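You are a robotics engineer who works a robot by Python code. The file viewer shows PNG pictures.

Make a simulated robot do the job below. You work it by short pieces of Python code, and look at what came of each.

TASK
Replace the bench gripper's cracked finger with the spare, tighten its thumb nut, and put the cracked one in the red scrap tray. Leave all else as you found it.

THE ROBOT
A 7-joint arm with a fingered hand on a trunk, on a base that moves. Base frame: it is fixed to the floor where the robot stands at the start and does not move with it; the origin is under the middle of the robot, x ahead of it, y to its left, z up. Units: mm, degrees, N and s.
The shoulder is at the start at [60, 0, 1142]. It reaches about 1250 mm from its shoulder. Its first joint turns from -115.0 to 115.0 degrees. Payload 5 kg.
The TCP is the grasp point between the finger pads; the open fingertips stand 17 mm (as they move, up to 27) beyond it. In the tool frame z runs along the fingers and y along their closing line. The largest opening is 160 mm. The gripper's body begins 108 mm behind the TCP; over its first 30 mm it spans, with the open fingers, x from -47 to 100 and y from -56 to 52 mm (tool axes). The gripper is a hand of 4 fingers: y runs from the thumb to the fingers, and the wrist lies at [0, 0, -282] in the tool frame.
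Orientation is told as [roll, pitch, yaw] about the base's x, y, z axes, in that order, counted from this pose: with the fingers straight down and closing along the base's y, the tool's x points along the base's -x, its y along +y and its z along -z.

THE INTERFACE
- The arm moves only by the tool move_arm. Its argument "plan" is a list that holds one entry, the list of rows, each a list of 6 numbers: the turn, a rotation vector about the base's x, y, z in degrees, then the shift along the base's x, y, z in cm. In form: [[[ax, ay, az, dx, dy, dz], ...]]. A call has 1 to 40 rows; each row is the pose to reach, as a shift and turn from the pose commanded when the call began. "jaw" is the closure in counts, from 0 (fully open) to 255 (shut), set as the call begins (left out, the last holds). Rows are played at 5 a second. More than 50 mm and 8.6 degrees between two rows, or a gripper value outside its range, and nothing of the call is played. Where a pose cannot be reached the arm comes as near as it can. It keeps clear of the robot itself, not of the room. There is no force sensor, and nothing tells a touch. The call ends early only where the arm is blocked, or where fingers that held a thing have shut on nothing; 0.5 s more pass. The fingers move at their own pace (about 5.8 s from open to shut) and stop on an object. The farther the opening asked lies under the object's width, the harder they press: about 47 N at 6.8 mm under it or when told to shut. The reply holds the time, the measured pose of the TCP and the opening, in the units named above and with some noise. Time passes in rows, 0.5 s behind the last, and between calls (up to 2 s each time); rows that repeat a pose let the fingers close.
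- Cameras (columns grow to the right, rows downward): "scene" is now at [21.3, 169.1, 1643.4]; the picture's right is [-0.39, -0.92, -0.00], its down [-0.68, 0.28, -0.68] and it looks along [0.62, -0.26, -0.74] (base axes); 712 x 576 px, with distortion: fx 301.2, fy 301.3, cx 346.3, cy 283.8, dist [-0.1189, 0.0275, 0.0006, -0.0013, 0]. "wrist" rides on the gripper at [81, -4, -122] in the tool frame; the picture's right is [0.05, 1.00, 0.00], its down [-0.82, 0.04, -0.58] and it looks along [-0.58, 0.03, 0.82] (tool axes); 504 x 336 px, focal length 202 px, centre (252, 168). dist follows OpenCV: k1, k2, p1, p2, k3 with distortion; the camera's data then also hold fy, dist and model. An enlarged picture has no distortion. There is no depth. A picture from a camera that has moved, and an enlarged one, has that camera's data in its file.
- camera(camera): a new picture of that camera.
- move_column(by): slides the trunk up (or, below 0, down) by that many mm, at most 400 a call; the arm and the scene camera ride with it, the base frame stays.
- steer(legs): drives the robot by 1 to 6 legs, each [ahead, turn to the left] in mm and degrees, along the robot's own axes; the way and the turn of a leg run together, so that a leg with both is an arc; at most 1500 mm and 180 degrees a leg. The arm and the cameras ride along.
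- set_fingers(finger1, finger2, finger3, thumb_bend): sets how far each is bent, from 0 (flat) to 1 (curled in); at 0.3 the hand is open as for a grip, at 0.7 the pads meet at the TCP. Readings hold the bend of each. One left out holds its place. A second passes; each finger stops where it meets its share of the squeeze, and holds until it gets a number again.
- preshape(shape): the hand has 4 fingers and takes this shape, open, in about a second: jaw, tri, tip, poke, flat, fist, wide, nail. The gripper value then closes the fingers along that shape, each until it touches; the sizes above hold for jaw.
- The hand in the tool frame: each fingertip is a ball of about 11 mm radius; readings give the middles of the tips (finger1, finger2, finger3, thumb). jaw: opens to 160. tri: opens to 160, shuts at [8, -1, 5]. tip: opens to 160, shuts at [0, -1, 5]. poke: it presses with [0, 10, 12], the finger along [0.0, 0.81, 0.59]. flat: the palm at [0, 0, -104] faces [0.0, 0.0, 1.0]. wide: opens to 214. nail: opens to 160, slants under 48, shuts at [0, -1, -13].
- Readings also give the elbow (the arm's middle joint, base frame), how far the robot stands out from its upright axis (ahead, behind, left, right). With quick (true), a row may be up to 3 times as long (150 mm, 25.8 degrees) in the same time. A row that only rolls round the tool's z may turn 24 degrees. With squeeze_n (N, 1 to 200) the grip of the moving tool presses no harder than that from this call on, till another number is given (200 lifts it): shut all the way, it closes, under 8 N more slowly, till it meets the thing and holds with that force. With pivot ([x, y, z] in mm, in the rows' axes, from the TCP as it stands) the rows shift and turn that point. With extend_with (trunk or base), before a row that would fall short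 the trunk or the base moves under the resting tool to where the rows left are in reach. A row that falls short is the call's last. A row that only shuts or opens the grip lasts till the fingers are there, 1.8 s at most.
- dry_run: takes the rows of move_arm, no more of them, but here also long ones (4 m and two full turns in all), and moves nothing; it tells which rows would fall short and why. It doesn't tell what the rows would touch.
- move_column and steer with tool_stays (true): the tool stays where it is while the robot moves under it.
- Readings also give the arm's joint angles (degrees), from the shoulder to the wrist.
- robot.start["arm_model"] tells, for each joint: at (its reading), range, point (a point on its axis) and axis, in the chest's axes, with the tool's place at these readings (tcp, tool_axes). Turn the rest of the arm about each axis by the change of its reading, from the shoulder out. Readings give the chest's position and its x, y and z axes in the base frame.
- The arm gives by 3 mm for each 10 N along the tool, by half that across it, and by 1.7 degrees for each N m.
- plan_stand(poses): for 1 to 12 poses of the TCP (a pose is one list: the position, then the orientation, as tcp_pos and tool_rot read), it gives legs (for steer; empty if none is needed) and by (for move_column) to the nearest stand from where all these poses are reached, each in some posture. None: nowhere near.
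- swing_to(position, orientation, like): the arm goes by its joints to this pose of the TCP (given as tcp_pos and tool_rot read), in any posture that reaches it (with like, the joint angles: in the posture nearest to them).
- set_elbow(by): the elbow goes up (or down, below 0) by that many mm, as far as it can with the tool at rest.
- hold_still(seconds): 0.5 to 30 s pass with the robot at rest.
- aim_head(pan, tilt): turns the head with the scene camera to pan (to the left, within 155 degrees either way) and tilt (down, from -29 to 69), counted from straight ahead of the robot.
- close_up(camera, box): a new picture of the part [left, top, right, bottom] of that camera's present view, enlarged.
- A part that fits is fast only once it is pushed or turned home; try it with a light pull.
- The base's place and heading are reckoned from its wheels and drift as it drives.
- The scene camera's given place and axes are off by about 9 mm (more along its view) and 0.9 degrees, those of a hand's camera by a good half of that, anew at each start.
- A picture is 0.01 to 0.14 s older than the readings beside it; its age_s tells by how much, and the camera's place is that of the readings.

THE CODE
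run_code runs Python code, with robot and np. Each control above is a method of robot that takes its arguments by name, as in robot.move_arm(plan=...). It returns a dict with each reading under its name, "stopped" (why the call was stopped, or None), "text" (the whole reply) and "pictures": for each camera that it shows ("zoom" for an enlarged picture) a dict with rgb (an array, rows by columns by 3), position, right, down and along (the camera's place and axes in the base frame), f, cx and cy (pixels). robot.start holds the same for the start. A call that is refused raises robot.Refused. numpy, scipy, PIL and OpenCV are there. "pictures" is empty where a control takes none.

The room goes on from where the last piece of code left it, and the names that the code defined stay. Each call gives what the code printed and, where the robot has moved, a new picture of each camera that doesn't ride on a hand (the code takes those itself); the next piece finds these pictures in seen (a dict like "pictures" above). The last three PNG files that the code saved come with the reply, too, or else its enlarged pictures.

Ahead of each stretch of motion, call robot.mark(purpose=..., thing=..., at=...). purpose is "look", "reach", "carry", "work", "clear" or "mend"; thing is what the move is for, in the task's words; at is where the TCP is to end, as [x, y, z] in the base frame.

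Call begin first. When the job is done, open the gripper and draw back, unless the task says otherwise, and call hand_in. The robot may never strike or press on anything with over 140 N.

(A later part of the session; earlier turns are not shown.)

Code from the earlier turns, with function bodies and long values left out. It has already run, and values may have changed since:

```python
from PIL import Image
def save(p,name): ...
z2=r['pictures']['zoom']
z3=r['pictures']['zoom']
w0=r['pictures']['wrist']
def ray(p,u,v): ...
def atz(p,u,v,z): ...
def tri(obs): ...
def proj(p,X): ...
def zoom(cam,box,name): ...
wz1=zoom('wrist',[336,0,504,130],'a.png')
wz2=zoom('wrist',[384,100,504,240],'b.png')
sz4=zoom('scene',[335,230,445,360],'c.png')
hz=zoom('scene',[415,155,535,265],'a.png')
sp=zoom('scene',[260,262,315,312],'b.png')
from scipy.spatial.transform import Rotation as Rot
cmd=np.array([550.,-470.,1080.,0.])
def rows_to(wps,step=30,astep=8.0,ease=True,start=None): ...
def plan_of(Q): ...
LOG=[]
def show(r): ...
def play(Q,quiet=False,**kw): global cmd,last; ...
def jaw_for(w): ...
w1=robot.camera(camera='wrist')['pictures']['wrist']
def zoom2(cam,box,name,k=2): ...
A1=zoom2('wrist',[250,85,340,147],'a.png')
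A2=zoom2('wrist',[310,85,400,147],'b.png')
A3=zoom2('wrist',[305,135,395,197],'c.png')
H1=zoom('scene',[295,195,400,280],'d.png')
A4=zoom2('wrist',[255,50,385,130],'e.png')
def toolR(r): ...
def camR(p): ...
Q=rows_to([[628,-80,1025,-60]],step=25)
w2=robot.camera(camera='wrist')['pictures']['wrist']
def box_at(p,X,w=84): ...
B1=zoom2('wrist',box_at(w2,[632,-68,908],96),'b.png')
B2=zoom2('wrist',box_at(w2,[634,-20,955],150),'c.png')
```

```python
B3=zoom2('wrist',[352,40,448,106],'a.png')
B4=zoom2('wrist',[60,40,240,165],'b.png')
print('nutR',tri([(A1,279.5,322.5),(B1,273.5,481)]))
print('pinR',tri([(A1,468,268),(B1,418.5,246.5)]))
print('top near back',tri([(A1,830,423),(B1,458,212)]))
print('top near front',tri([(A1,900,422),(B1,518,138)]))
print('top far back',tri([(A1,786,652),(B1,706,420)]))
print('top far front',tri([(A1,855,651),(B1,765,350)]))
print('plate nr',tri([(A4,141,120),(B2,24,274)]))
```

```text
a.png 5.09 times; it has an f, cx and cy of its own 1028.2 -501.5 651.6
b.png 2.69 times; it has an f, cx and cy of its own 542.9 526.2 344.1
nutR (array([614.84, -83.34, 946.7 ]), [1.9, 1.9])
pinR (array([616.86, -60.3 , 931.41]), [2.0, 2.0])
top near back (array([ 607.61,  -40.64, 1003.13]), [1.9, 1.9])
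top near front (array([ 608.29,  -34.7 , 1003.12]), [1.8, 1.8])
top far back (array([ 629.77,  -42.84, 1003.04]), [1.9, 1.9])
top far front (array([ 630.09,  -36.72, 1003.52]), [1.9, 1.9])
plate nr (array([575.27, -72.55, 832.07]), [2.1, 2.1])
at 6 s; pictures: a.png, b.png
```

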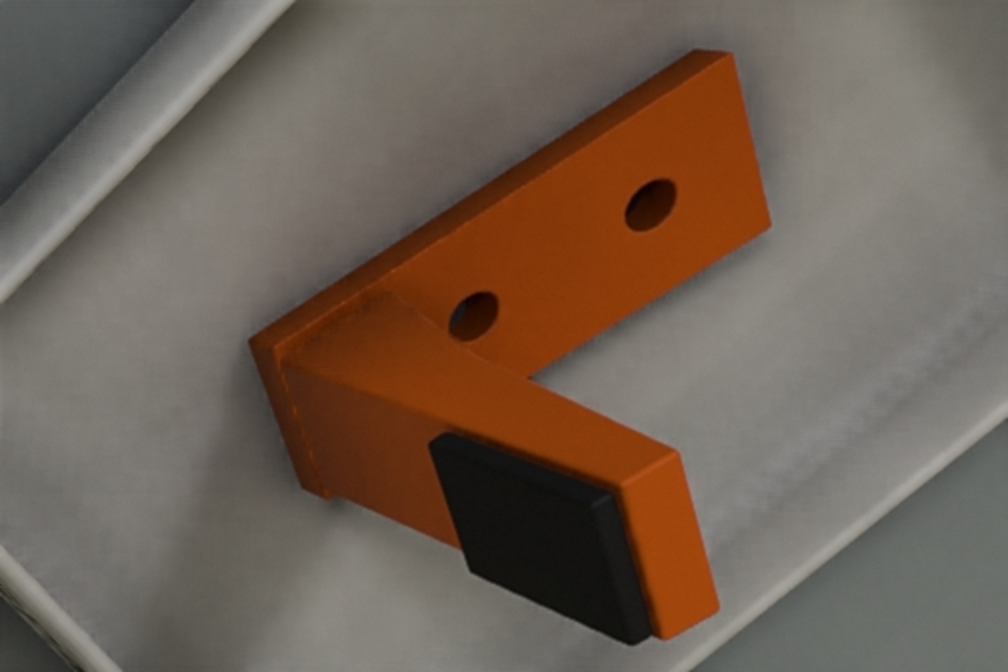

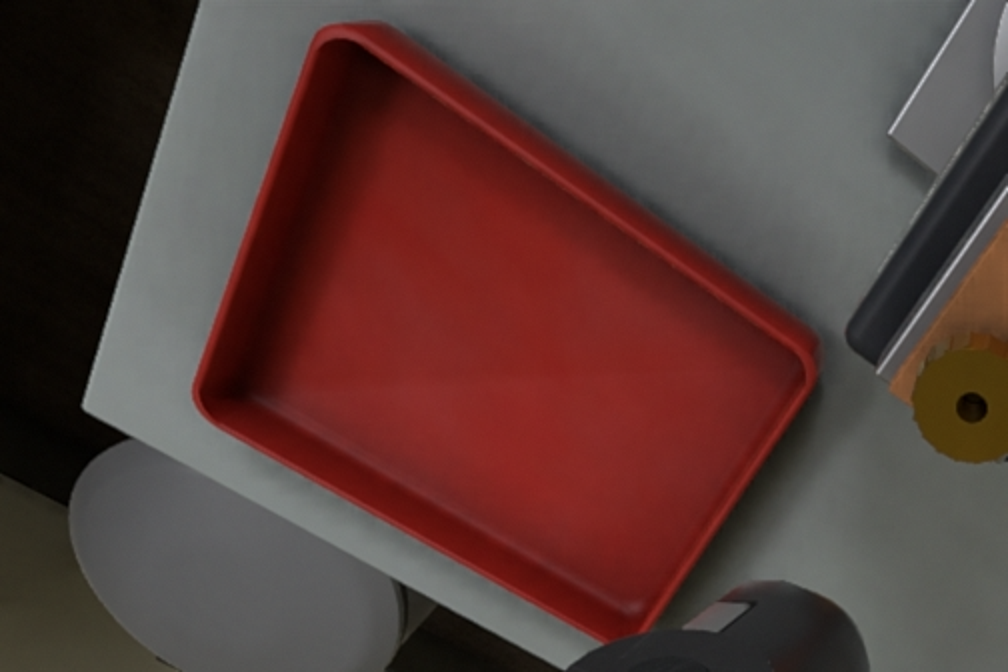

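```python
B5=zoom2('wrist',[150,135,234,191],'a.png')
B6=zoom2('wrist',[268,140,352,196],'b.png')
from scipy.optimize import least_squares
OBS=[]  # (group, pic, name, u, v, sigma_px)
def add(g,p,d,s=1.5):
    for n,(u,v) in d.items(): OBS.append((g,p,n,u,v,s))
add('S',z3,dict(nutR=(539,193),nutL=(135,290),pinR=(461,249),pinL=(222,308),Rnb=(408,112),Rnf=(386,116),Rff=(363,59),Rfb=(384,55),Lnf=(302,134),Lnb=(279,138),Lff=(281,78),Lfb=(258,82)),2)
add('S',z2,dict(plnr=(590,433),plnl=(392,486),screw=(588,370)),1.5)
add('S',sp,dict(sh1=(277,300),sh2=(355,297.5),Snb=(383,151),Snf=(405,150),Sfb=(387,96),Sff=(408,95),Sen=(232,334),Sef=(238,271)),2)
add('S',sz4,dict(tnr=(461,462),tnl=(298,513),tfl=(231,358),tfr=(380,321)),4)
add('S',sz4,dict(tabfar=(258,54),tabnear=(531,510)),2)
add('W0',wz1,dict(tnr=(238,33),tnl=(430,69),tfl=(286,300),tfr=(129,277)),4)
add('W0',wz2,dict(nutR=(467,146),plnr=(372,22),plnl=(488,39),screw=(325,68)),1.5)
add('W0',w0,dict(tabfar=(287,224)),1)
add('W1',A1,dict(nutR=(279.5,322.5),pinR=(468,268)),1.5)
add('W1',A1,dict(Rnb=(830,423),Rnf=(900,422),Rfb=(786,652),Rff=(855,651)),3)
add('W1',A2,dict(nutL=(700,291),Lnf=(516,414),Lnb=(591,412),Lff=(453,643),Lfb=(525,641)),3)
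add('W1',A3,dict(sh1=(528,383),Sen=(621,342),Sef=(554,446)),2)
add('W1',A4,dict(plnr=(141,120),plnl=(649,105)),2)
add('W1',w1,dict(tabfar=(186,221)),1)
add('W2',B1,dict(nutR=(273.5,481),pinR=(418.5,246.5)),1.5)
add('W2',B1,dict(Rnb=(458,212),Rnf=(518,138),Rfb=(706,420),Rff=(765,350)),3)
add('W2',B2,dict(plnr=(24,274),pinL=(548,34),Lnf=(441,192),Lnb=(482,135),Lff=(601,351),Lfb=(648,296)),2)
add('W2',B3,dict(sh1=(651,205),sh2=(474,316),Snb=(680,451),Snf=(620,487),Sfb=(720,609),Sff=(664,642),Sen=(733,52),Sef=(772,225)),2.5)
add('W2',B4,dict(tabnear=(82,407)),2)
add('W2',B4,dict(tnl=(326,29),tnr=(197,405),tfl=(813,372)),6)
add('W2',w2,dict(tabfar=(294,236)),1)
TOOLOBS=[] # (group,pic,point in base frame,u,v,sigma)
def corr(p,c,g=None):
    R=camR(p); q=dict(p)
    pos=np.array(p['position'],float)+R@c[:3]; R=R@Rot.from_rotvec(np.radians(c[3:6])).as_matrix()
    if g is not None:
        pos=pos+g[:3]; R=Rot.from_rotvec(np.radians(g[3:6])).as_matrix()@R
    q['position']=pos; q['right'],q['down'],q['along']=R.T
    if len(c)>6:
        q['f']=p['f']*(1+c[6]/100)
        if 'fy' in p: q['fy']=p['fy']*(1+c[6]/100)
    return q
def BA(fs=0.01,gs=(0.3,0.05),verbose=True,extra=None):
    global CW,CS,PT,GP
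    names=sorted({o[2] for o in OBS if len({x[0] for x in OBS if x[2]==o[2]})>1})
    groups=sorted({o[0] for o in OBS})
    X0=[tri([(o[1],o[3],o[4]) for o in OBS if o[2]==n])[0] for n in names]
    x0=np.r_[np.zeros(14+6*len(groups)),np.ravel(X0)]; k=14+6*len(groups)
    ob=[o for o in OBS if o[2] in names]
    def res(x):
        out=[];cache={}
        for g,p,n,u,v,s in ob+TOOLOBS:
            if id(p) not in cache:
                gi=14+6*groups.index(g); cache[id(p)]=corr(p,x[7:14] if g[0]=='S' else x[:7],x[gi:gi+6])
            if isinstance(n,str): i=k+3*names.index(n); X=x[i:i+3]
            else: X=n
            out+=list((proj(cache[id(p)],X)-[u,v])/s)
        out+=list(x[:7]/[3.5,3.5,5,.4,.4,.4,fs])+list(x[7:14]/[6,6,10,.7,.7,.7,fs])
        out+=list(x[14:k]/np.tile([gs[0]]*3+[gs[1]]*3,len(groups)))
        if extra: out+=list(extra({n:x[k+3*i:k+3*i+3] for i,n in enumerate(names)}))
        return np.array(out)
    s=least_squares(res,x0,loss='soft_l1',f_scale=2.5); x=s.x
    sd=np.sqrt(np.diag(np.linalg.inv(s.jac.T@s.jac)))
    CW,CS=x[:7],x[7:14]; PT={n:x[k+3*i:k+3*i+3] for i,n in enumerate(names)}; GP={g:x[14+6*i:20+6*i] for i,g in enumerate(groups)}
    print('cost',s.cost,'n',len(s.fun)-len(x)); print('CW',CW,sd[:7]); print('CS',CS,sd[7:14])
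    if verbose:
        for g in groups: print(g,GP[g])
        for i,n in enumerate(names): print(n,PT[n],sd[k+3*i:k+3*i+3])
        for j,o in enumerate(ob+TOOLOBS):
            if np.abs(s.fun[2*j:2*j+2]).max()>2: print('big',o[0],o[2],s.fun[2*j:2*j+2])
    else: print('nutR',PT['nutR'])
BA()
BA(fs=1,verbose=False)
```

```text
a.png 6.00 times; it has an f, cx and cy of its own 1211.8 612.0 198.0
b.png 6.00 times; it has an f, cx and cy of its own 1211.8 -96.0 168.0
cost 14.28240975284899 n 73
CW [ 1.56 -3.49 -5.17  0.8   0.59 -0.29 -0.  ] [0.73 2.47 3.65 0.14 0.11 0.14 0.01]
CS [-5.66  0.47 -0.58  0.35  0.61 -0.24  0.  ] [3.17 3.97 5.23 0.23 0.19 0.19 0.01]
S [ 0.    0.01 -0.   -0.   -0.   -0.  ]
W0 [-0.01  0.03  0.01  0.   -0.    0.  ]
W1 [-0.04 -0.06  0.09 -0.   -0.   -0.01]
W2 [ 0.04  0.02 -0.11  0.02  0.    0.02]
Lfb [632.1    1.83 994.06] [0.75 0.87 4.46]
Lff [631.8   -4.83 993.53] [0.74 0.84 4.46]
Lnb [608.57   3.35 994.4 ] [0.76 0.89 4.43]
Lnf [608.46  -2.75 993.34] [0.76 0.87 4.43]
Rfb [629.24 -35.59 993.81] [0.71 0.74 4.43]
Rff [629.55 -29.08 994.29] [0.72 0.76 4.44]
Rnb [605.62 -33.53 993.79] [0.74 0.77 4.41]
Rnf [606.32 -27.18 993.79] [0.74 0.78 4.41]
Sef [826.32 108.57 809.07] [2.22 1.6  6.  ]
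Sen [800.07 117.51 809.58] [1.93 1.62 5.87]
Sfb [804.93  54.28 888.91] [2.59 1.18 5.78]
Sff [803.14  48.07 888.63] [2.63 1.14 5.84]
Snb [782.76  62.17 889.18] [2.19 1.22 5.6 ]
Snf [780.67  55.8  889.03] [2.2  1.17 5.63]
nutL [624.34  46.94 930.89] [0.96 1.1  4.7 ]
nutR [613.64 -78.37 932.08] [0.72 0.7  4.52]
pinL [621.81  22.01 914.18] [0.88 0.97 4.76]
pinR [615.58 -53.51 915.2 ] [0.74 0.74 4.58]
plnl [579.29  41.92 805.91] [1.08 1.18 5.05]
plnr [570.31 -66.14 805.68] [1.   0.92 4.87]
screw [611.64 -82.46 804.34] [1.33 1.17 4.97]
sh1 [808.5  100.02 809.53] [2.02 1.51 5.92]
sh2 [800.05  76.44 809.5 ] [2.24 1.36 6.12]
tabfar [ 944.65 -332.07  795.49] [3.83 2.26 6.1 ]
tabnear [ 387.02 -285.88  798.9 ] [1.96 2.07 5.1 ]
tfl [ 583.19 -132.54  822.9 ] [1.66 1.74 5.39]
tfr [ 572.29 -258.97  823.31] [2.75 2.56 6.26]
tnl [ 438.73 -120.93  821.7 ] [1.78 1.71 5.02]
tnr [ 429.57 -246.73  823.26] [1.78 1.92 4.99]
cost 13.354746917020272 n 73
CW [ 1.45 -3.02 -4.16  0.78  0.57 -0.28 -0.75] [0.73 2.46 3.67 0.14 0.11 0.14 0.56]
CS [-5.5   0.31 -1.42  0.39  0.62 -0.18  0.09] [3.19 4.02 7.58 0.24 0.19 0.2  0.74]
nutR [613.52 -78.56 933.22]
at 6 s; pictures: a.png, b.png
```

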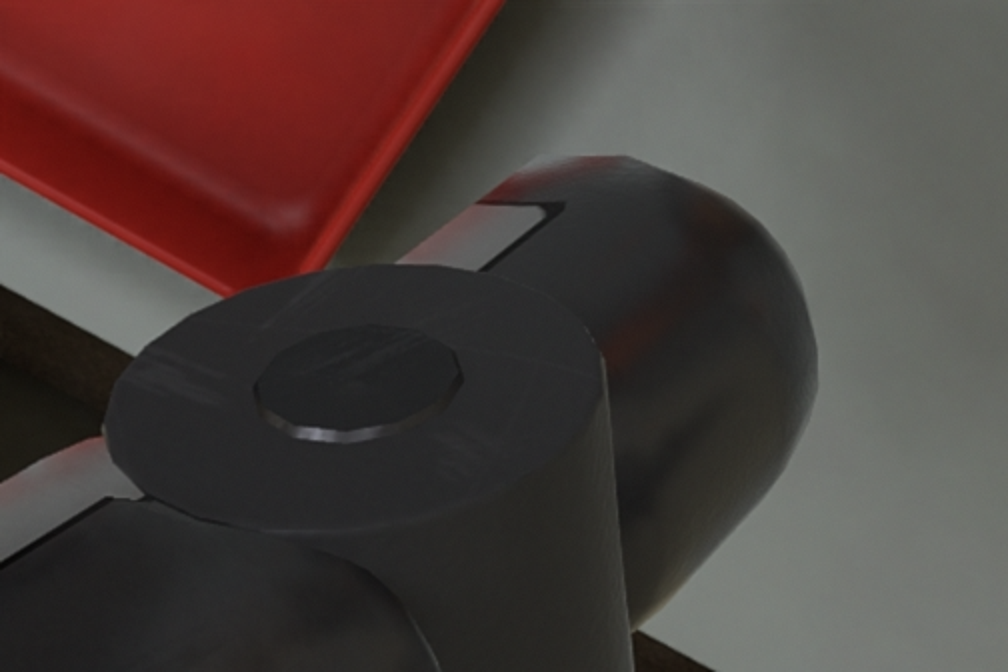

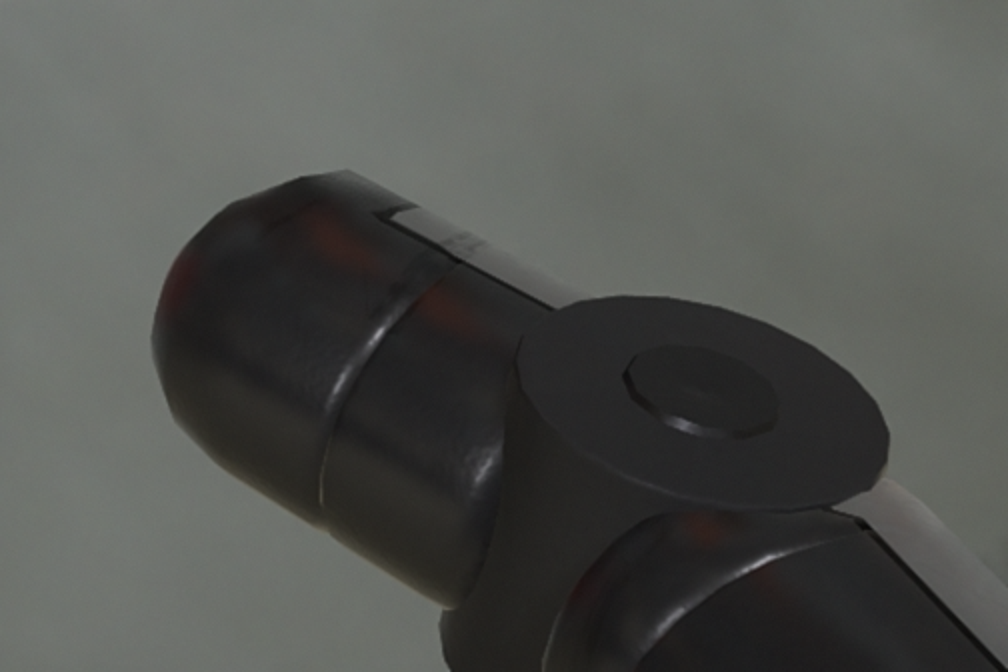

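```python
def ballfit(p,pts):
    D=np.array([ray(p,u,v)[1] for u,v in pts]); a=np.linalg.lstsq(D,np.ones(len(D)),rcond=None)[0]
    c=a/np.linalg.norm(a); ang=np.arccos(1/np.linalg.norm(a)); return proj(p,p['position']+100*c),ang
cf,af=ballfit(B6,[(300,177),(262,190),(225,208),(190,242),(165,278),(152,335),(158,375),(172,416),(200,450),(235,478)])
ct,at=ballfit(B5,[(625,157),(690,181),(735,205),(775,242),(802,290),(818,360),(812,410),(785,470),(760,505)])
R=Rot.from_euler('z',-60,degrees=True).as_matrix()@np.diag([-1.,1,-1]); T=np.array([628.3,-80,1024.6])
print(R.T@(w2['position']-T))
Xf=T+R@[0,35.3,6]; Xt=T+R@[0,-37.3,4]
for p,c,a,X in((B6,cf,af,Xf),(B5,ct,at,Xt)):
    q=corr(p,CW); print(c,proj(p,X),proj(q,X),np.sin(a)*np.linalg.norm(X-q['position']))
TOOLOBS+= [('W2',B6,Xf,cf[0],cf[1],8),('W2',B5,Xt,ct[0],ct[1],10)]
# fingertips in the scene camera
from PIL import ImageDraw
def overlay(p,pts,name,rad=None,lines=None):
    im=Image.fromarray(p['rgb']).copy(); d=ImageDraw.Draw(im)
    for X in pts:
        u,v=proj(p,X); d.line([u-5,v,u+5,v],fill=(0,255,0)); d.line([u,v-5,u,v+5],fill=(0,255,0))
        if rad:
            rr=rad*p['f']/((np.array(X)-p['position'])@p['along']); d.ellipse([u-rr,v-rr,u+rr,v+rr],outline=(0,255,0))
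    for L in lines or []:
        d.line([tuple(x) for x in proj(p,np.array(L))],fill=(0,255,255))
    im.save(name)
r1=LOG[0][1]
overlay(corr(H1,CS),[r1['tcp_pos']+toolR(r1)@t for t in r1['fingertips']],'a.png',11)
overlay(corr(hz,CS),[robot.start['tcp_pos']+toolR(robot.start)@t for t in robot.start['fingertips']],'b.png',11)
print(H1['position'],hz['position'])
BA(verbose=False)
```

```text
[  82.47   -2.85 -122.7 ]
[316.09 339.84] [340.87 250.06] [276.23 334.17] 10.456782945650469
[608.66 365.27] [598.66 276.93] [572.53 357.67] 13.061107893055357
[  21.1  169.6 1643.3] [  21.3  169.1 1643.4]
cost 21.15099462986355 n 77
CW [-0.27 -3.72 -5.51  0.83  0.68 -0.44 -0.  ] [0.6  0.63 1.4  0.13 0.11 0.13 0.01]
CS [-2.67  0.82 -1.86  0.34  0.53 -0.38  0.  ] [3.01 3.49 4.53 0.22 0.18 0.19 0.01]
nutR [612.13 -79.63 932.15]
at 6 s; pictures: a.png, b.png
```

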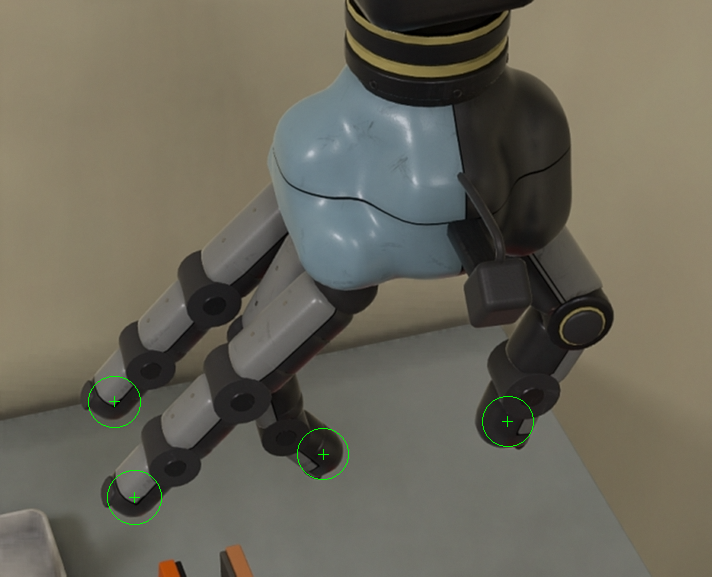

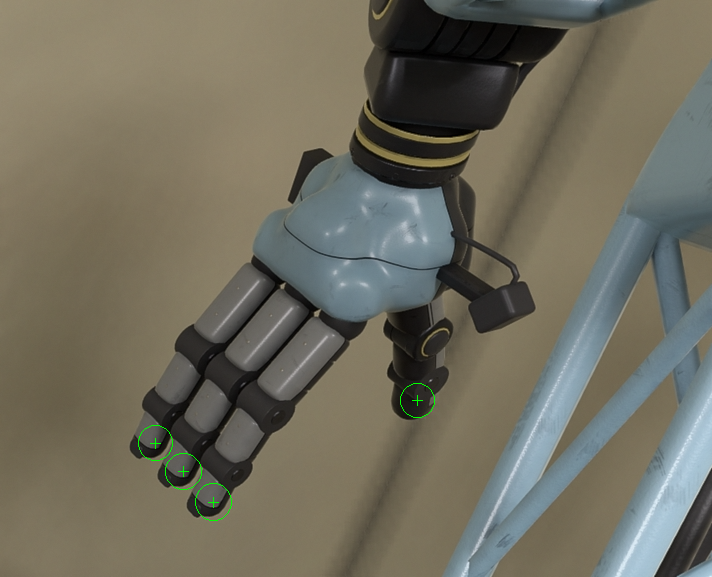

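```python
print(w2['position'],B1['position'],B3['position'],B5['position'],w1['position'],A1['position'])
BA(gs=(0.7,0.1),verbose=False); print(GP)
def on_toolx(p,u,v,T,R,x):
    o,d=ray(p,u,v); o=R.T@(o-T); d=R.T@d; return o+d*(x-o[0])/d[0]
q=corr(H1,CS); T1=np.array(r1['tcp_pos']); R1=toolR(r1)
for n,u,v,x in [('f1 mid',243,402,42),('f1 dist',176,468,42),('f3 mid',215,306,-18),('f3 dist',150,371,-18),('f2 dist',287,438,12),('th mid',581,327,16),('th dist',532,396,14)]:
    print(n,on_toolx(q,u,v,T1,R1,x))
q=corr(w2,CW)
for n,u,v,x in [('f1 mid',452,188,42),('f1 dist',455,155,42),('f2 dist',326,172.5,12),('f2 mid',369,216,13),('th mid',110,204,16),('th dist',180,167,14)]:
    print(n,on_toolx(q,u,v,T,R,x))
```

```text
[ 584.6  -10.  1147.3] [ 584.6  -10.  1147.3] [ 584.6  -10.  1147.3] [ 584.6  -10.  1147.3] [ 526.2  -99.3 1180.3] [ 526.2  -99.3 1180.3]
cost 16.466161591294693 n 77
CW [-0.73 -3.86 -5.36  0.83  0.65 -0.43 -0.  ] [0.83 0.84 1.56 0.17 0.15 0.19 0.01]
CS [-2.48  0.55 -1.35  0.3   0.56 -0.35  0.  ] [3.39 3.83 5.14 0.25 0.22 0.24 0.01]
nutR [611.8  -80.19 931.83]
{'S': array([ 0.  ,  0.03, -0.  , -0.01, -0.  , -0.  ]), 'W0': array([-0.17,  0.16,  0.07,  0.01,  0.  ,  0.03]), 'W1': array([-0.97,  0.13,  0.23,  0.01,  0.03, -0.01]), 'W2': array([ 0.27, -0.94, -0.31,  0.  ,  0.  ,  0.02])}
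f1 mid [ 42.    79.45 -66.09]
f1 dist [ 42.   107.36 -36.66]
f3 mid [-18.    79.43 -66.2 ]
f3 dist [-18.   108.06 -36.82]
f2 dist [ 12.    56.45 -15.8 ]
th mid [ 16.   -66.75 -56.73]
th dist [ 14.   -49.19 -20.74]
f1 mid [ 42.    79.04 -63.6 ]
f1 dist [ 42.   104.89 -35.36]
f2 dist [ 12.    52.01 -13.71]
f2 mid [ 13.    62.18 -52.86]
th mid [ 16.   -66.53 -54.94]
th dist [ 14.   -44.25 -18.65]
at 6 s; pictures: none, as the robot has not moved
```

```python
Q=rows_to([[614,-80,1010,-110],[612,-80,972,-139]],step=20); print(len(Q))
r=play(Q,jaw=jaw_for(40))
w3=robot.camera(camera='wrist')['pictures']['wrist']; save(w3,'a.png')
C1=zoom2('wrist',box_at(corr(w3,CW),[613,-70,922],110),'b.png')
C2=zoom2('wrist',box_at(corr(w3,CW),[617,-20,985],170),'c.png')
def tcp_from_cam(p):
    Rc=Rot.from_rotvec(np.radians([-28.17,-26.71,84.12])).as_matrix(); R=camR(p)@Rc.T
    return p['position']-R@[81,-3.5,-122], Rot.from_matrix(R@np.diag([-1.,1,-1])).as_euler('xyz',degrees=True)
for p in (w0,w1,w2,w3): print(tcp_from_cam(p))
```

```text
12
stopped None | t 9.3 tcp [612.5, -79.0, 971.2] rot [-0.3, 0.0, -138.9] w 39.9 
 tips [[29.7, 125.4, -15.0], [0.1, 31.1, 6.2], [-29.6, 123.7, -15.2], [-1.1, -32.6, 3.2]] bend [0.01, 0.6, 0.01, 0.6] 
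 q [8.0, 23.0, -0.2, 118.0, 0.4, 39.2, 40.4] elbow [295.2, -31.4, 1583.1] chest [-0.9, -2.1, 1141.4]
b.png 4.58 times; it has an f, cx and cy of its own 925.4 279.5 321.5
c.png 2.96 times; it has an f, cx and cy of its own 598.8 450.6 308.8
(array([ 550.61, -469.59, 1079.95]), array([0.01, 0.04, 0.13]))
(array([ 606.82, -110.2 , 1058.49]), array([-0.22, -0.14, -9.83]))
(array([ 628.14,  -78.37, 1025.29]), array([ -0.04,   0.01, -59.93]))
(array([611.64, -77.37, 971.55]), array([  -0.3 ,   -0.05, -138.81]))
at 9 s; pictures: scene, a.png, b.png, c.png
```

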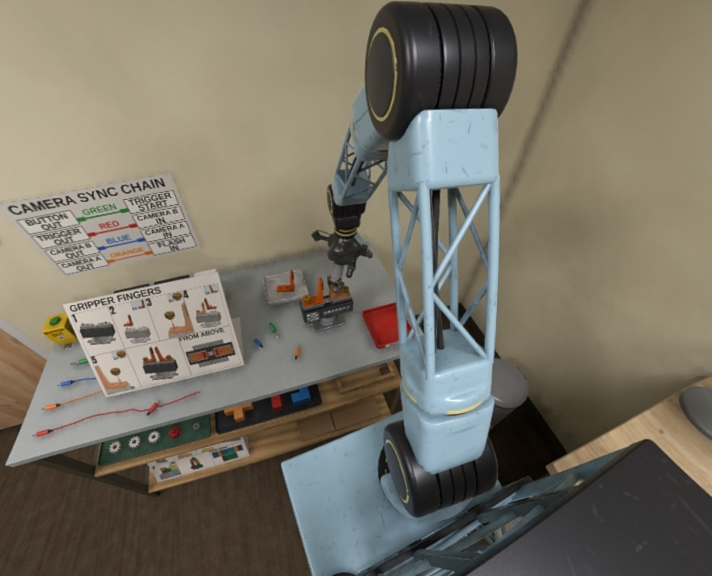

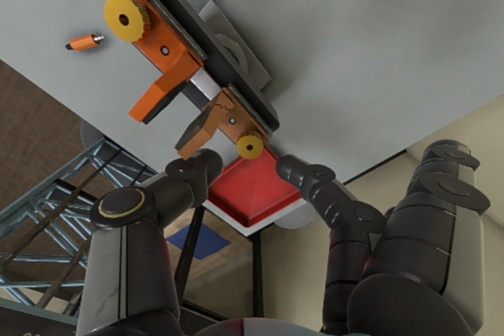

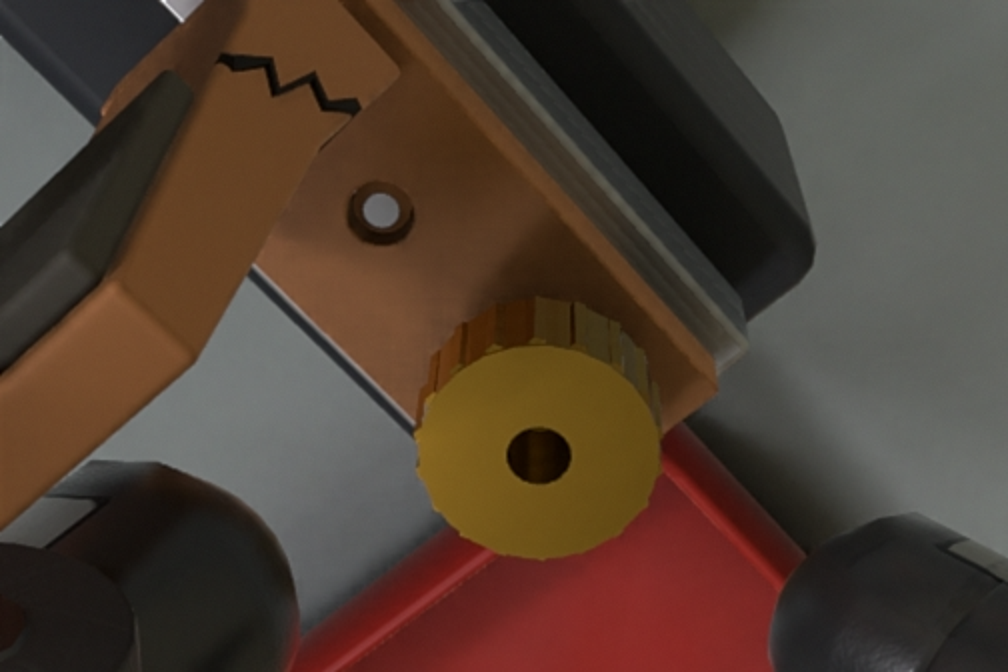

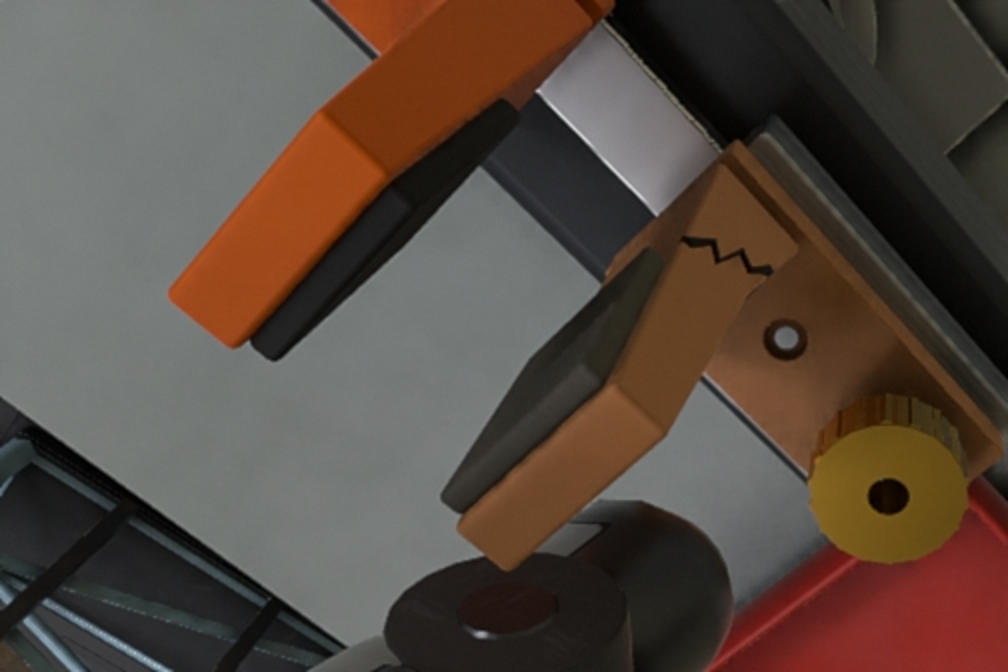

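```python
C3=zoom2('wrist',[95,0,200,70],'a.png')
add('W3',C1,dict(nutR=(539,455.5),pinR=(380.5,213)),1.5)
add('W3',C2,dict(Rff=(612,382),Rfb=(667,433),Rnf=(456,524),Rnb=(509,573),Lfb=(323,108),Lff=(389,175),Lnb=(167,294),Lnf=(234,351)),3)
add('W3',w3,dict(tabnear=(246.5,236.5)),1)
BA(gs=(0.7,0.1))
```

```text
a.png 4.80 times; it has an f, cx and cy of its own 969.5 753.6 806.4
cost 22.57361179182479 n 99
CW [ 0.12 -3.83 -6.71  0.8   0.65 -0.39 -0.  ] [0.65 0.76 1.23 0.15 0.13 0.17 0.01]
CS [-3.6  -0.3  -1.16  0.28  0.59 -0.28  0.  ] [3.28 3.63 4.87 0.24 0.22 0.22 0.01]
S [ 0.02  0.04  0.01 -0.01 -0.   -0.  ]
W0 [-0.13  0.21  0.11  0.02 -0.    0.02]
W1 [-0.71  0.24  0.34 -0.02  0.03 -0.  ]
W2 [-0.43 -1.32 -0.44  0.03  0.    0.03]
W3 [ 0.43 -0.38 -0.   -0.01  0.   -0.01]
Lfb [629.53   0.74 995.57] [0.56 0.66 1.09]
Lff [628.92  -5.89 995.71] [0.55 0.63 1.09]
Lnb [606.25   2.39 995.53] [0.57 0.67 1.09]
Lnf [605.79  -3.94 995.43] [0.56 0.65 1.09]
Rfb [626.61 -36.46 995.62] [0.5  0.54 1.07]
Rff [627.06 -29.92 995.76] [0.51 0.56 1.07]
Rnb [603.21 -34.56 995.41] [0.5  0.56 1.07]
Rnf [603.98 -28.11 995.12] [0.51 0.57 1.07]
Sef [822.74 107.54 811.15] [2.34 1.55 3.08]
Sen [796.59 116.4  811.62] [2.06 1.54 2.91]
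Sfb [801.35  53.36 890.91] [2.6  1.14 2.96]
Sff [799.56  47.17 890.65] [2.64 1.11 3.04]
Snb [779.34  61.19 891.09] [2.21 1.15 2.74]
Snf [777.27  54.84 890.95] [2.23 1.11 2.79]
nutL [621.67  45.82 932.57] [0.86 0.94 1.53]
nutR [611.42 -79.23 933.32] [0.45 0.51 1.15]
pinL [619.27  20.88 915.76] [0.73 0.78 1.7 ]
pinR [613.32 -54.45 916.4 ] [0.48 0.54 1.22]
plnl [576.71  40.76 807.53] [0.89 1.07 2.05]
plnr [568.06 -67.18 807.02] [0.73 0.74 1.79]
screw [609.39 -83.47 805.73] [1.18 1.04 1.98]
sh1 [805.03  98.99 811.58] [2.14 1.46 2.99]
sh2 [796.63  75.48 811.55] [2.34 1.31 3.36]
tabfar [ 942.47 -332.27  796.63] [3.99 2.42 3.88]
tabnear [ 385.5  -287.22  800.  ] [1.79 2.02 2.4 ]
tfl [ 581.13 -133.48  824.14] [1.52 1.65 3.02]
tfr [ 570.53 -259.92  824.42] [2.7  2.52 4.45]
tnl [ 436.82 -122.19  822.96] [1.56 1.62 2.49]
tnr [ 427.88 -247.94  824.33] [1.63 1.85 2.47]
at 9 s; pictures: a.png
```

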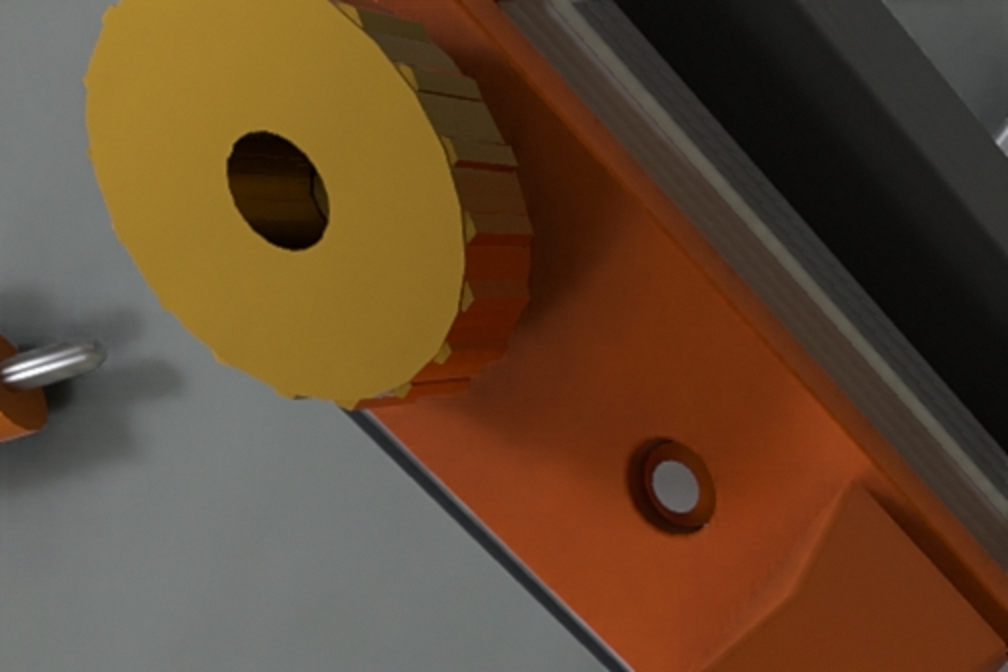

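```python
def fixpos(p,r):
    if p.get('fixed'): return p
    p['position']=p['position']+0.85*(np.array(r['tcp_pos'])-tcp_from_cam(p)[0]); p['fixed']=True; p['read']=r; return p
for p in (w0,wz1,wz2): fixpos(p,robot.start)
for p in (w1,A1,A2,A3,A4): fixpos(p,LOG[0][1])
for p in (w2,B1,B2,B3,B4,B5,B6): fixpos(p,LOG[1][1])
for p in (w3,C1,C2,C3): fixpos(p,LOG[2][1])
add('W3',C3,dict(nutL=(278,190.5),pinL=(671.5,485.5)),1.5)
BA(gs=(0.35,0.07))
def z_on_axis(p,u,v,xy):
    o,d=ray(p,u,v); t=((np.array(xy)-o[:2])@d[:2])/(d[:2]@d[:2]); X=o+t*d; return X
q=corr(C1,CW,GP['W3']); N=PT['nutR']
print('dia',np.linalg.norm(atz(q,417,452,N[2])-atz(q,661,455,N[2])),'hole',np.linalg.norm(atz(q,507,455,N[2])-atz(q,571,455,N[2])))
e=atz(q,541,346,N[2]); print('knurl bottom',z_on_axis(q,541,297,e[:2]))
zf=PT['pinR'][2]
print('finger hole',np.linalg.norm(atz(q,347,213,zf)-atz(q,414,213,zf)),'pin top',np.linalg.norm(atz(q,363,210,zf)-atz(q,399,210,zf)))
print('pin top z',z_on_axis(q,381,210,PT['pinR'][:2]))
q=corr(B1,CW,GP['W2']); print('stud top',z_on_axis(q,276,456,N[:2]))
q=corr(A1,CW,GP['W1']); print('stud top',z_on_axis(q,274,300,N[:2]))
q=corr(sp,CS,GP['S']); print('foot bottom',z_on_axis(q,234,348,PT['Sen'][:2]))
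```

```text
cost 20.298894500014335 n 103
CW [-0.81 -3.85 -7.27  0.84  0.65 -0.39 -0.  ] [0.4  0.59 0.95 0.13 0.09 0.13 0.01]
CS [-3.39  0.12 -4.84  0.28  0.61 -0.25 -0.  ] [2.97 3.38 3.97 0.22 0.19 0.18 0.01]
S [ 0.    0.01  0.   -0.01 -0.   -0.  ]
W0 [-0.07  0.06  0.03  0.01  0.01  0.02]
W1 [ 0.19 -0.1   0.05 -0.02 -0.01 -0.01]
W2 [-0.22  0.04 -0.09  0.02  0.    0.02]
W3 [ 0.14 -0.1   0.02  0.   -0.01 -0.01]
Lfb [629.31   0.69 995.11] [0.41 0.48 0.9 ]
Lff [628.7   -5.97 995.24] [0.4  0.46 0.9 ]
Lnb [605.91   2.35 995.09] [0.42 0.49 0.91]
Lnf [605.44  -4.01 994.98] [0.41 0.47 0.9 ]
Rfb [626.38 -36.71 995.11] [0.36 0.37 0.89]
Rff [626.84 -30.13 995.26] [0.37 0.39 0.89]
Rnb [602.85 -34.79 994.91] [0.37 0.39 0.89]
Rnf [603.63 -28.3  994.63] [0.37 0.4  0.89]
Sef [823.18 107.84 810.17] [1.97 1.3  2.67]
Sen [796.94 116.75 810.63] [1.71 1.3  2.5 ]
Sfb [801.57  53.44 890.29] [2.33 0.93 2.7 ]
Sff [799.77  47.23 890.04] [2.38 0.89 2.78]
Snb [779.54  61.31 890.43] [1.97 0.94 2.5 ]
Snf [777.45  54.94 890.3 ] [2.   0.9  2.55]
nutL [620.95  45.6  932.48] [0.51 0.69 1.02]
nutR [611.12 -79.74 932.32] [0.31 0.33 0.93]
pinL [618.96  20.9  915.06] [0.47 0.58 1.09]
pinR [613.04 -54.79 915.3 ] [0.34 0.36 1.  ]
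plnl [576.16  40.89 806.14] [0.71 0.88 1.72]
plnr [567.47 -67.57 805.51] [0.58 0.57 1.53]
screw [609.06 -83.91 804.31] [1.11 0.94 1.77]
sh1 [805.42  99.27 810.57] [1.8  1.22 2.59]
sh2 [796.87  75.68 810.62] [2.06 1.09 3.02]
tabfar [ 943.17 -333.81  795.4 ] [3.86 2.27 3.79]
tabnear [ 384.05 -288.49  798.51] [1.52 1.78 2.2 ]
tfl [ 580.64 -134.1   822.8 ] [1.47 1.59 2.93]
tfr [ 569.95 -261.05  823.16] [2.64 2.46 4.42]
tnl [ 435.72 -122.71  821.66] [1.41 1.5  2.36]
tnr [ 426.76 -248.96  823.08] [1.47 1.71 2.38]
dia 24.593939950316948 hole 6.454104489118566
knurl bottom [619.83 -71.36 920.77]
finger hole 6.877007539882763 pin top 3.691567968728499
pin top z [613.07 -54.83 914.41]
stud top [610.97 -79.8  924.86]
stud top [611.1  -79.65 924.53]
foot bottom [796.96 117.03 803.76]
at 9 s; pictures: none, as the robot has not moved
```

```python
NX,NY=611.1,-79.8
r=play(rows_to([[NX,NY,933,-139]],step=12),jaw=jaw_for(36))
def wz(box,name,k=2):
    return fixpos(zoom2('wrist',box,name,k),last)
D0=wz([192,125,312,205],'a.png')
r=play([cmd,cmd],jaw=255)
D1=wz([192,125,312,205],'b.png')
S1=zoom('scene',[310,255,375,315],'c.png')
```

```text
stopped None | t 10.5 tcp [609.9, -79.1, 934.1] rot [-0.3, 0.0, -138.8] w 34.8 
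 tips [[29.7, 125.4, -15.0], [0.6, 27.4, 6.2], [-30.4, 125.3, -15.3], [-0.2, -30.1, 3.9]] bend [0.01, 0.61, 0.01, 0.62] 
 q [8.0, 26.3, -0.3, 119.1, 0.5, 34.8, 40.1] elbow [318.2, -33.6, 1568.9] chest [-0.9, -2.1, 1141.4]
a.png 4.20 times; it has an f, cx and cy of its own 848.3 252.0 180.6
stopped None | t 12.2 tcp [609.5, -78.2, 933.7] rot [-0.2, -0.2, -138.4] w 20.3 
 tips [[29.3, 109.5, -2.8], [0.4, 21.4, 5.4], [-30.0, 108.8, -2.3], [0.6, -22.1, 4.2]] bend [0.15, 0.65, 0.15, 0.65] 
 q [7.9, 26.4, -0.4, 119.1, 0.2, 34.7, 40.0] elbow [318.2, -33.6, 1568.9] chest [-0.9, -2.1, 1141.4]
b.png 4.20 times; it has an f, cx and cy of its own 848.3 252.0 180.6
at 12 s; pictures: scene, a.png, b.png, c.png
```

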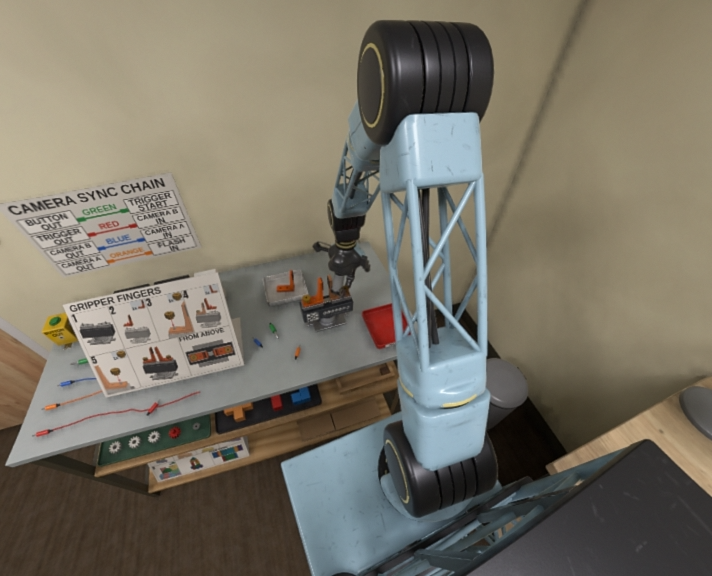

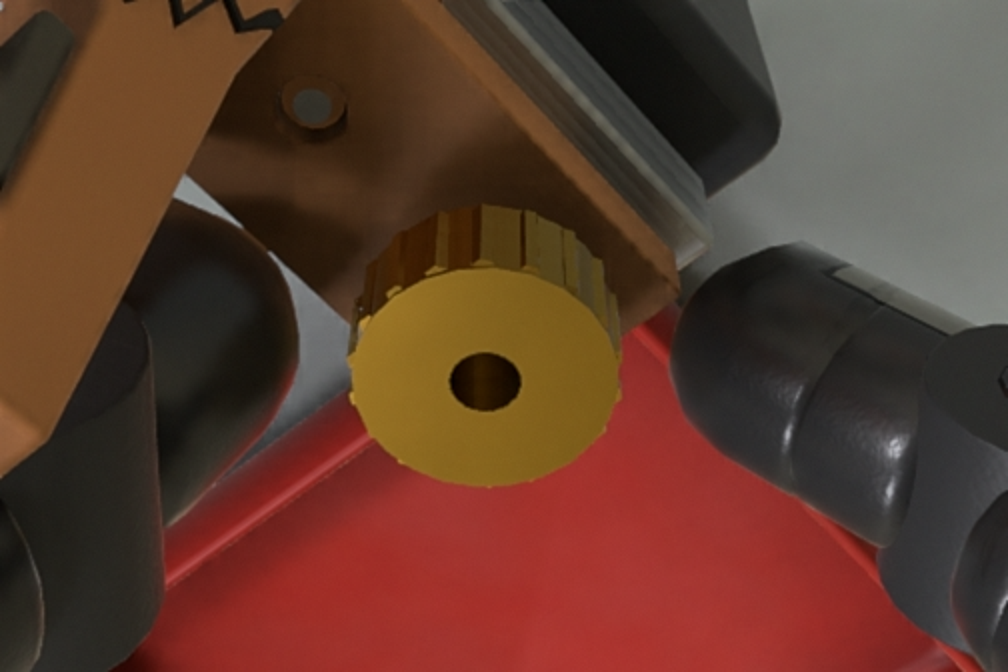

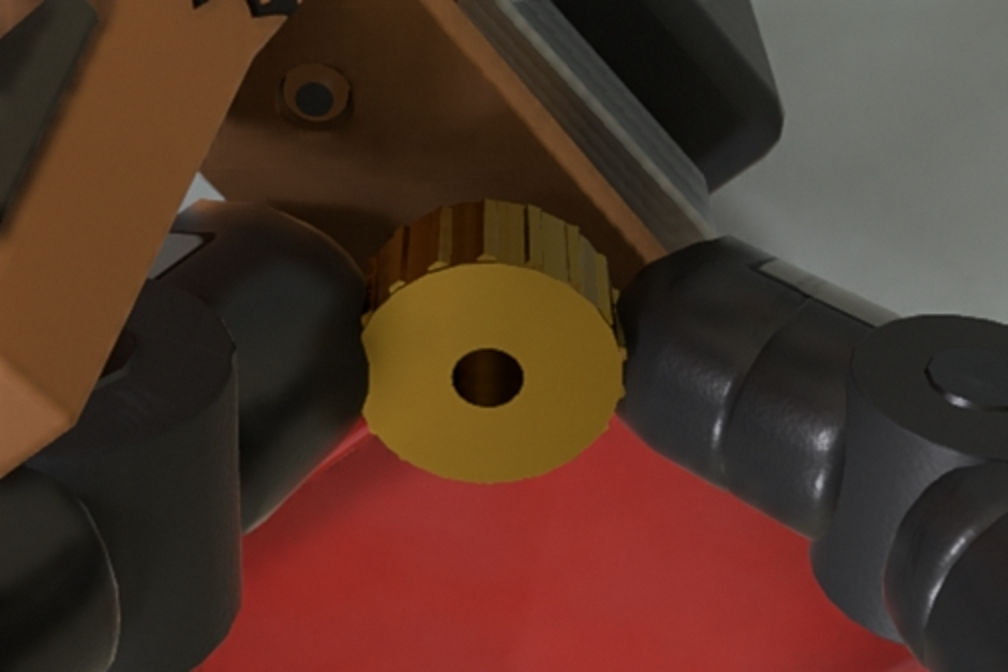

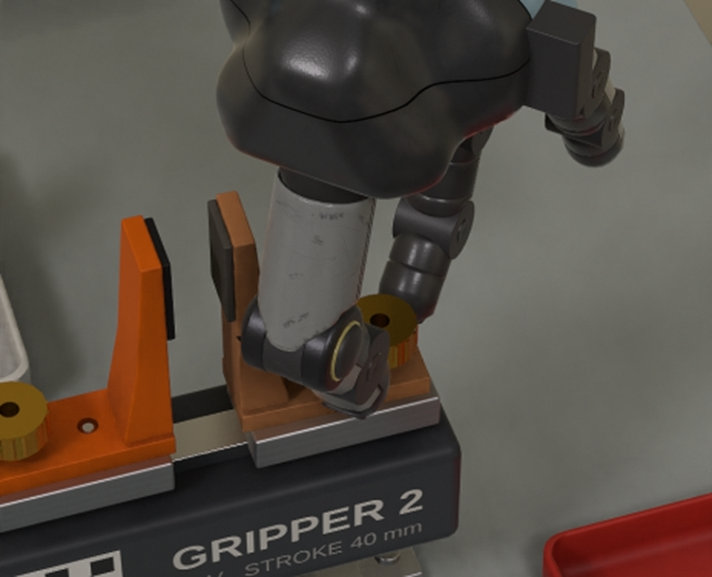

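```python
RC0=Rot.from_rotvec(np.radians([-28.17,-26.71,84.12])).as_matrix()
def toolcam(p):
    q=dict(p); q['position']=np.array([81,-3.5,-122.]); q['right'],q['down'],q['along']=RC0.T
    return corr(q,CW)
for p,u,v in((D0,485.5,381.5),(D1,488,377.5)):
    print([atz(toolcam(p),u,v,z) for z in (0,1,2)])
robot.mark(purpose='work',thing='thumb nut (unscrew)',at=[NX,NY,933])
def roll(yaw,dz=0,n=None,pre=0,**kw):
    n=n or int(np.ceil(abs(yaw-cmd[3])/(22 if dz==0 else 8.4)))
    Q=[cmd.copy() for i in range(pre)]+[cmd+np.array([0,0,dz,yaw-cmd[3]])*(i+1)/n for i in range(n)]
    return play(Q,**kw)
r=roll(-58,n=7)
D2=wz([192,125,312,205],'a.png')
w=robot.camera(camera='wrist')['pictures']['wrist']; save(w,'b.png')
S2=zoom('scene',[295,245,370,315],'c.png')
```

```text
[array([-0.04, -0.04,  0.  ]), array([-0.74, -0.  ,  1.  ]), array([-1.45,  0.03,  2.  ])]
[array([0.41, 0.16, 0.  ]), array([-0.29,  0.2 ,  1.  ]), array([-0.98,  0.24,  2.  ])]
stopped None | t 14.1 tcp [614.2, -86.6, 932.1] rot [0.4, -0.7, -58.4] w 19.9 
 tips [[30.1, 94.7, 5.1], [0.4, 18.3, 4.2], [-29.7, 95.1, 4.7], [0.1, -19.3, 2.3]] bend [0.27, 0.67, 0.27, 0.65] 
 q [23.9, 27.5, 18.5, 119.2, -15.5, 34.8, -26.3] elbow [310.1, -94.2, 1567.3] chest [1.4, -0.7, 1141.6]
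a.png 4.20 times; it has an f, cx and cy of its own 848.3 252.0 180.6
at 14 s; pictures: scene, a.png, b.png, c.png
```

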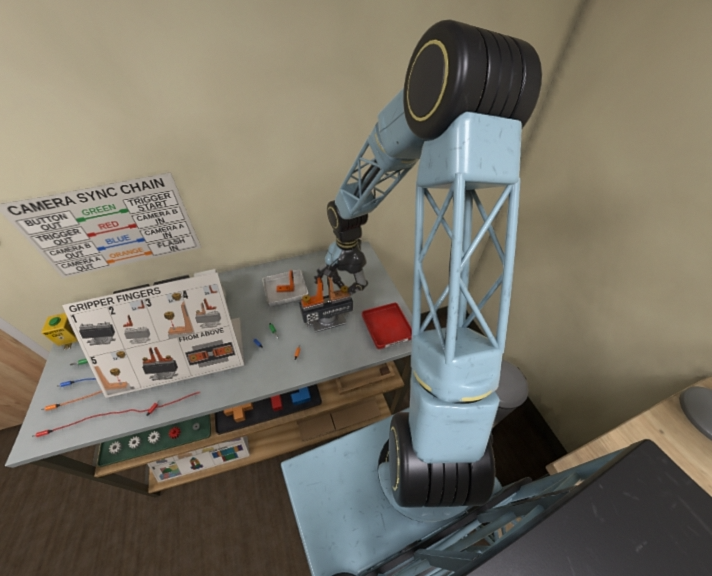

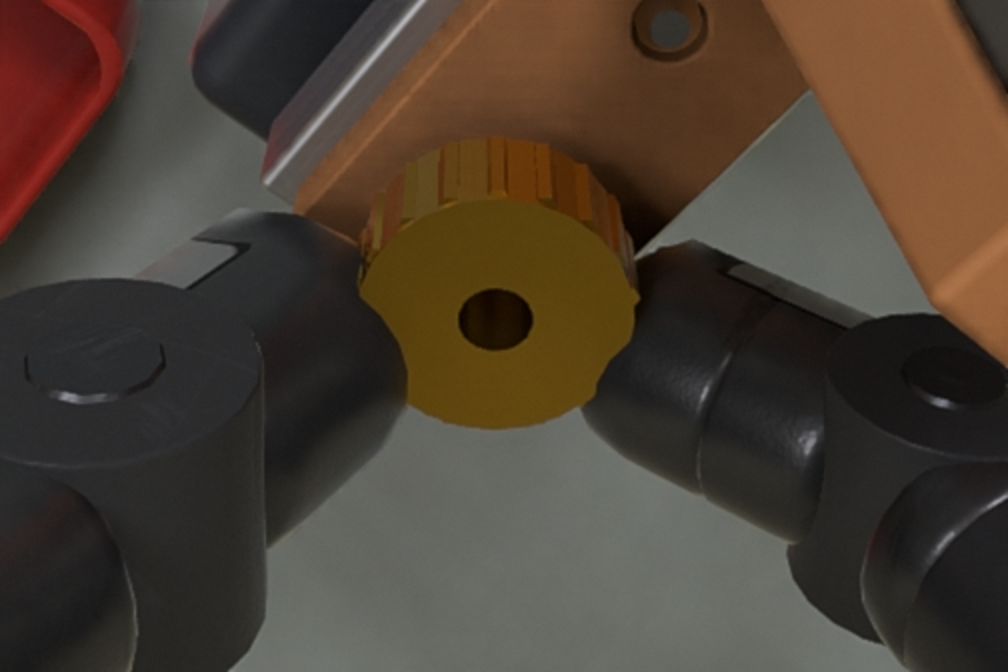

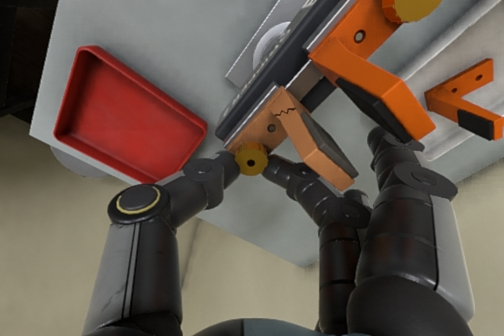

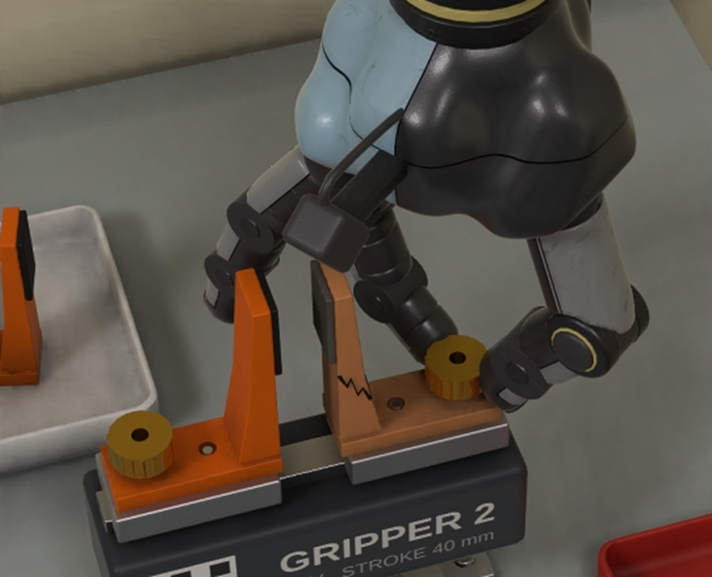

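```python
print(last['text'])
S3=zoom('scene',[295,270,360,325],'a.png')
D3=wz([215,95,365,195],'b.png')
print(S3['position'],z3['position'],S3['along']*100,z3['along']*100,S3['cx'],z3['cx'])
print(tcp_from_cam(w))
overlay(corr(D3,CW),[PT[n] for n in ('nutR','pinR','Rnb','Rnf','Rfb','Rff')],'b.png')
```

```text
t: 14.1
tcp_pos: [614.2, -86.6, 932.1]
tool_rot: [0.4, -0.7, -58.4]
grip_width: 19.9
shape: tip
bend: [0.27, 0.67, 0.27, 0.65]
fingertips: [[30.1, 94.7, 5.1], [0.4, 18.3, 4.2], [-29.7, 95.1, 4.7], [0.1, -19.3, 2.3]]
joint angles: [23.9, 27.5, 18.5, 119.2, -15.5, 34.8, -26.3]
elbow: [310.1, -94.2, 1567.3]
joints allow a turn about the tool's z of: [270.0, -190.0]
trunk travel left (down, up): [-497.0, 493.0]
robot x, y, heading: [-2.1, -0.8, -0.3]
stands out: [727.0, 310.0, 350.0, 350.0]
chest position: [1.4, -0.7, 1141.6]
chest axes: [[1.0, -0.0002, -0.0006], [0.0002, 1.0, 0.001], [0.0006, -0.001, 1.0]]
head pan, tilt: [-22.7, 47.4]
b.png 3.36 times; it has an f, cx and cy of its own 678.6 124.3 245.3
[  22.2  167.8 1643.1] [  21.3  169.1 1643.4] [ 62.45 -26.02 -73.64] [ 62.49 -26.07 -73.59] 553.7 553.7
(array([614.44, -86.35, 932.2 ]), array([  0.34,  -0.61, -58.38]))
at 14 s; pictures: a.png, b.png
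```

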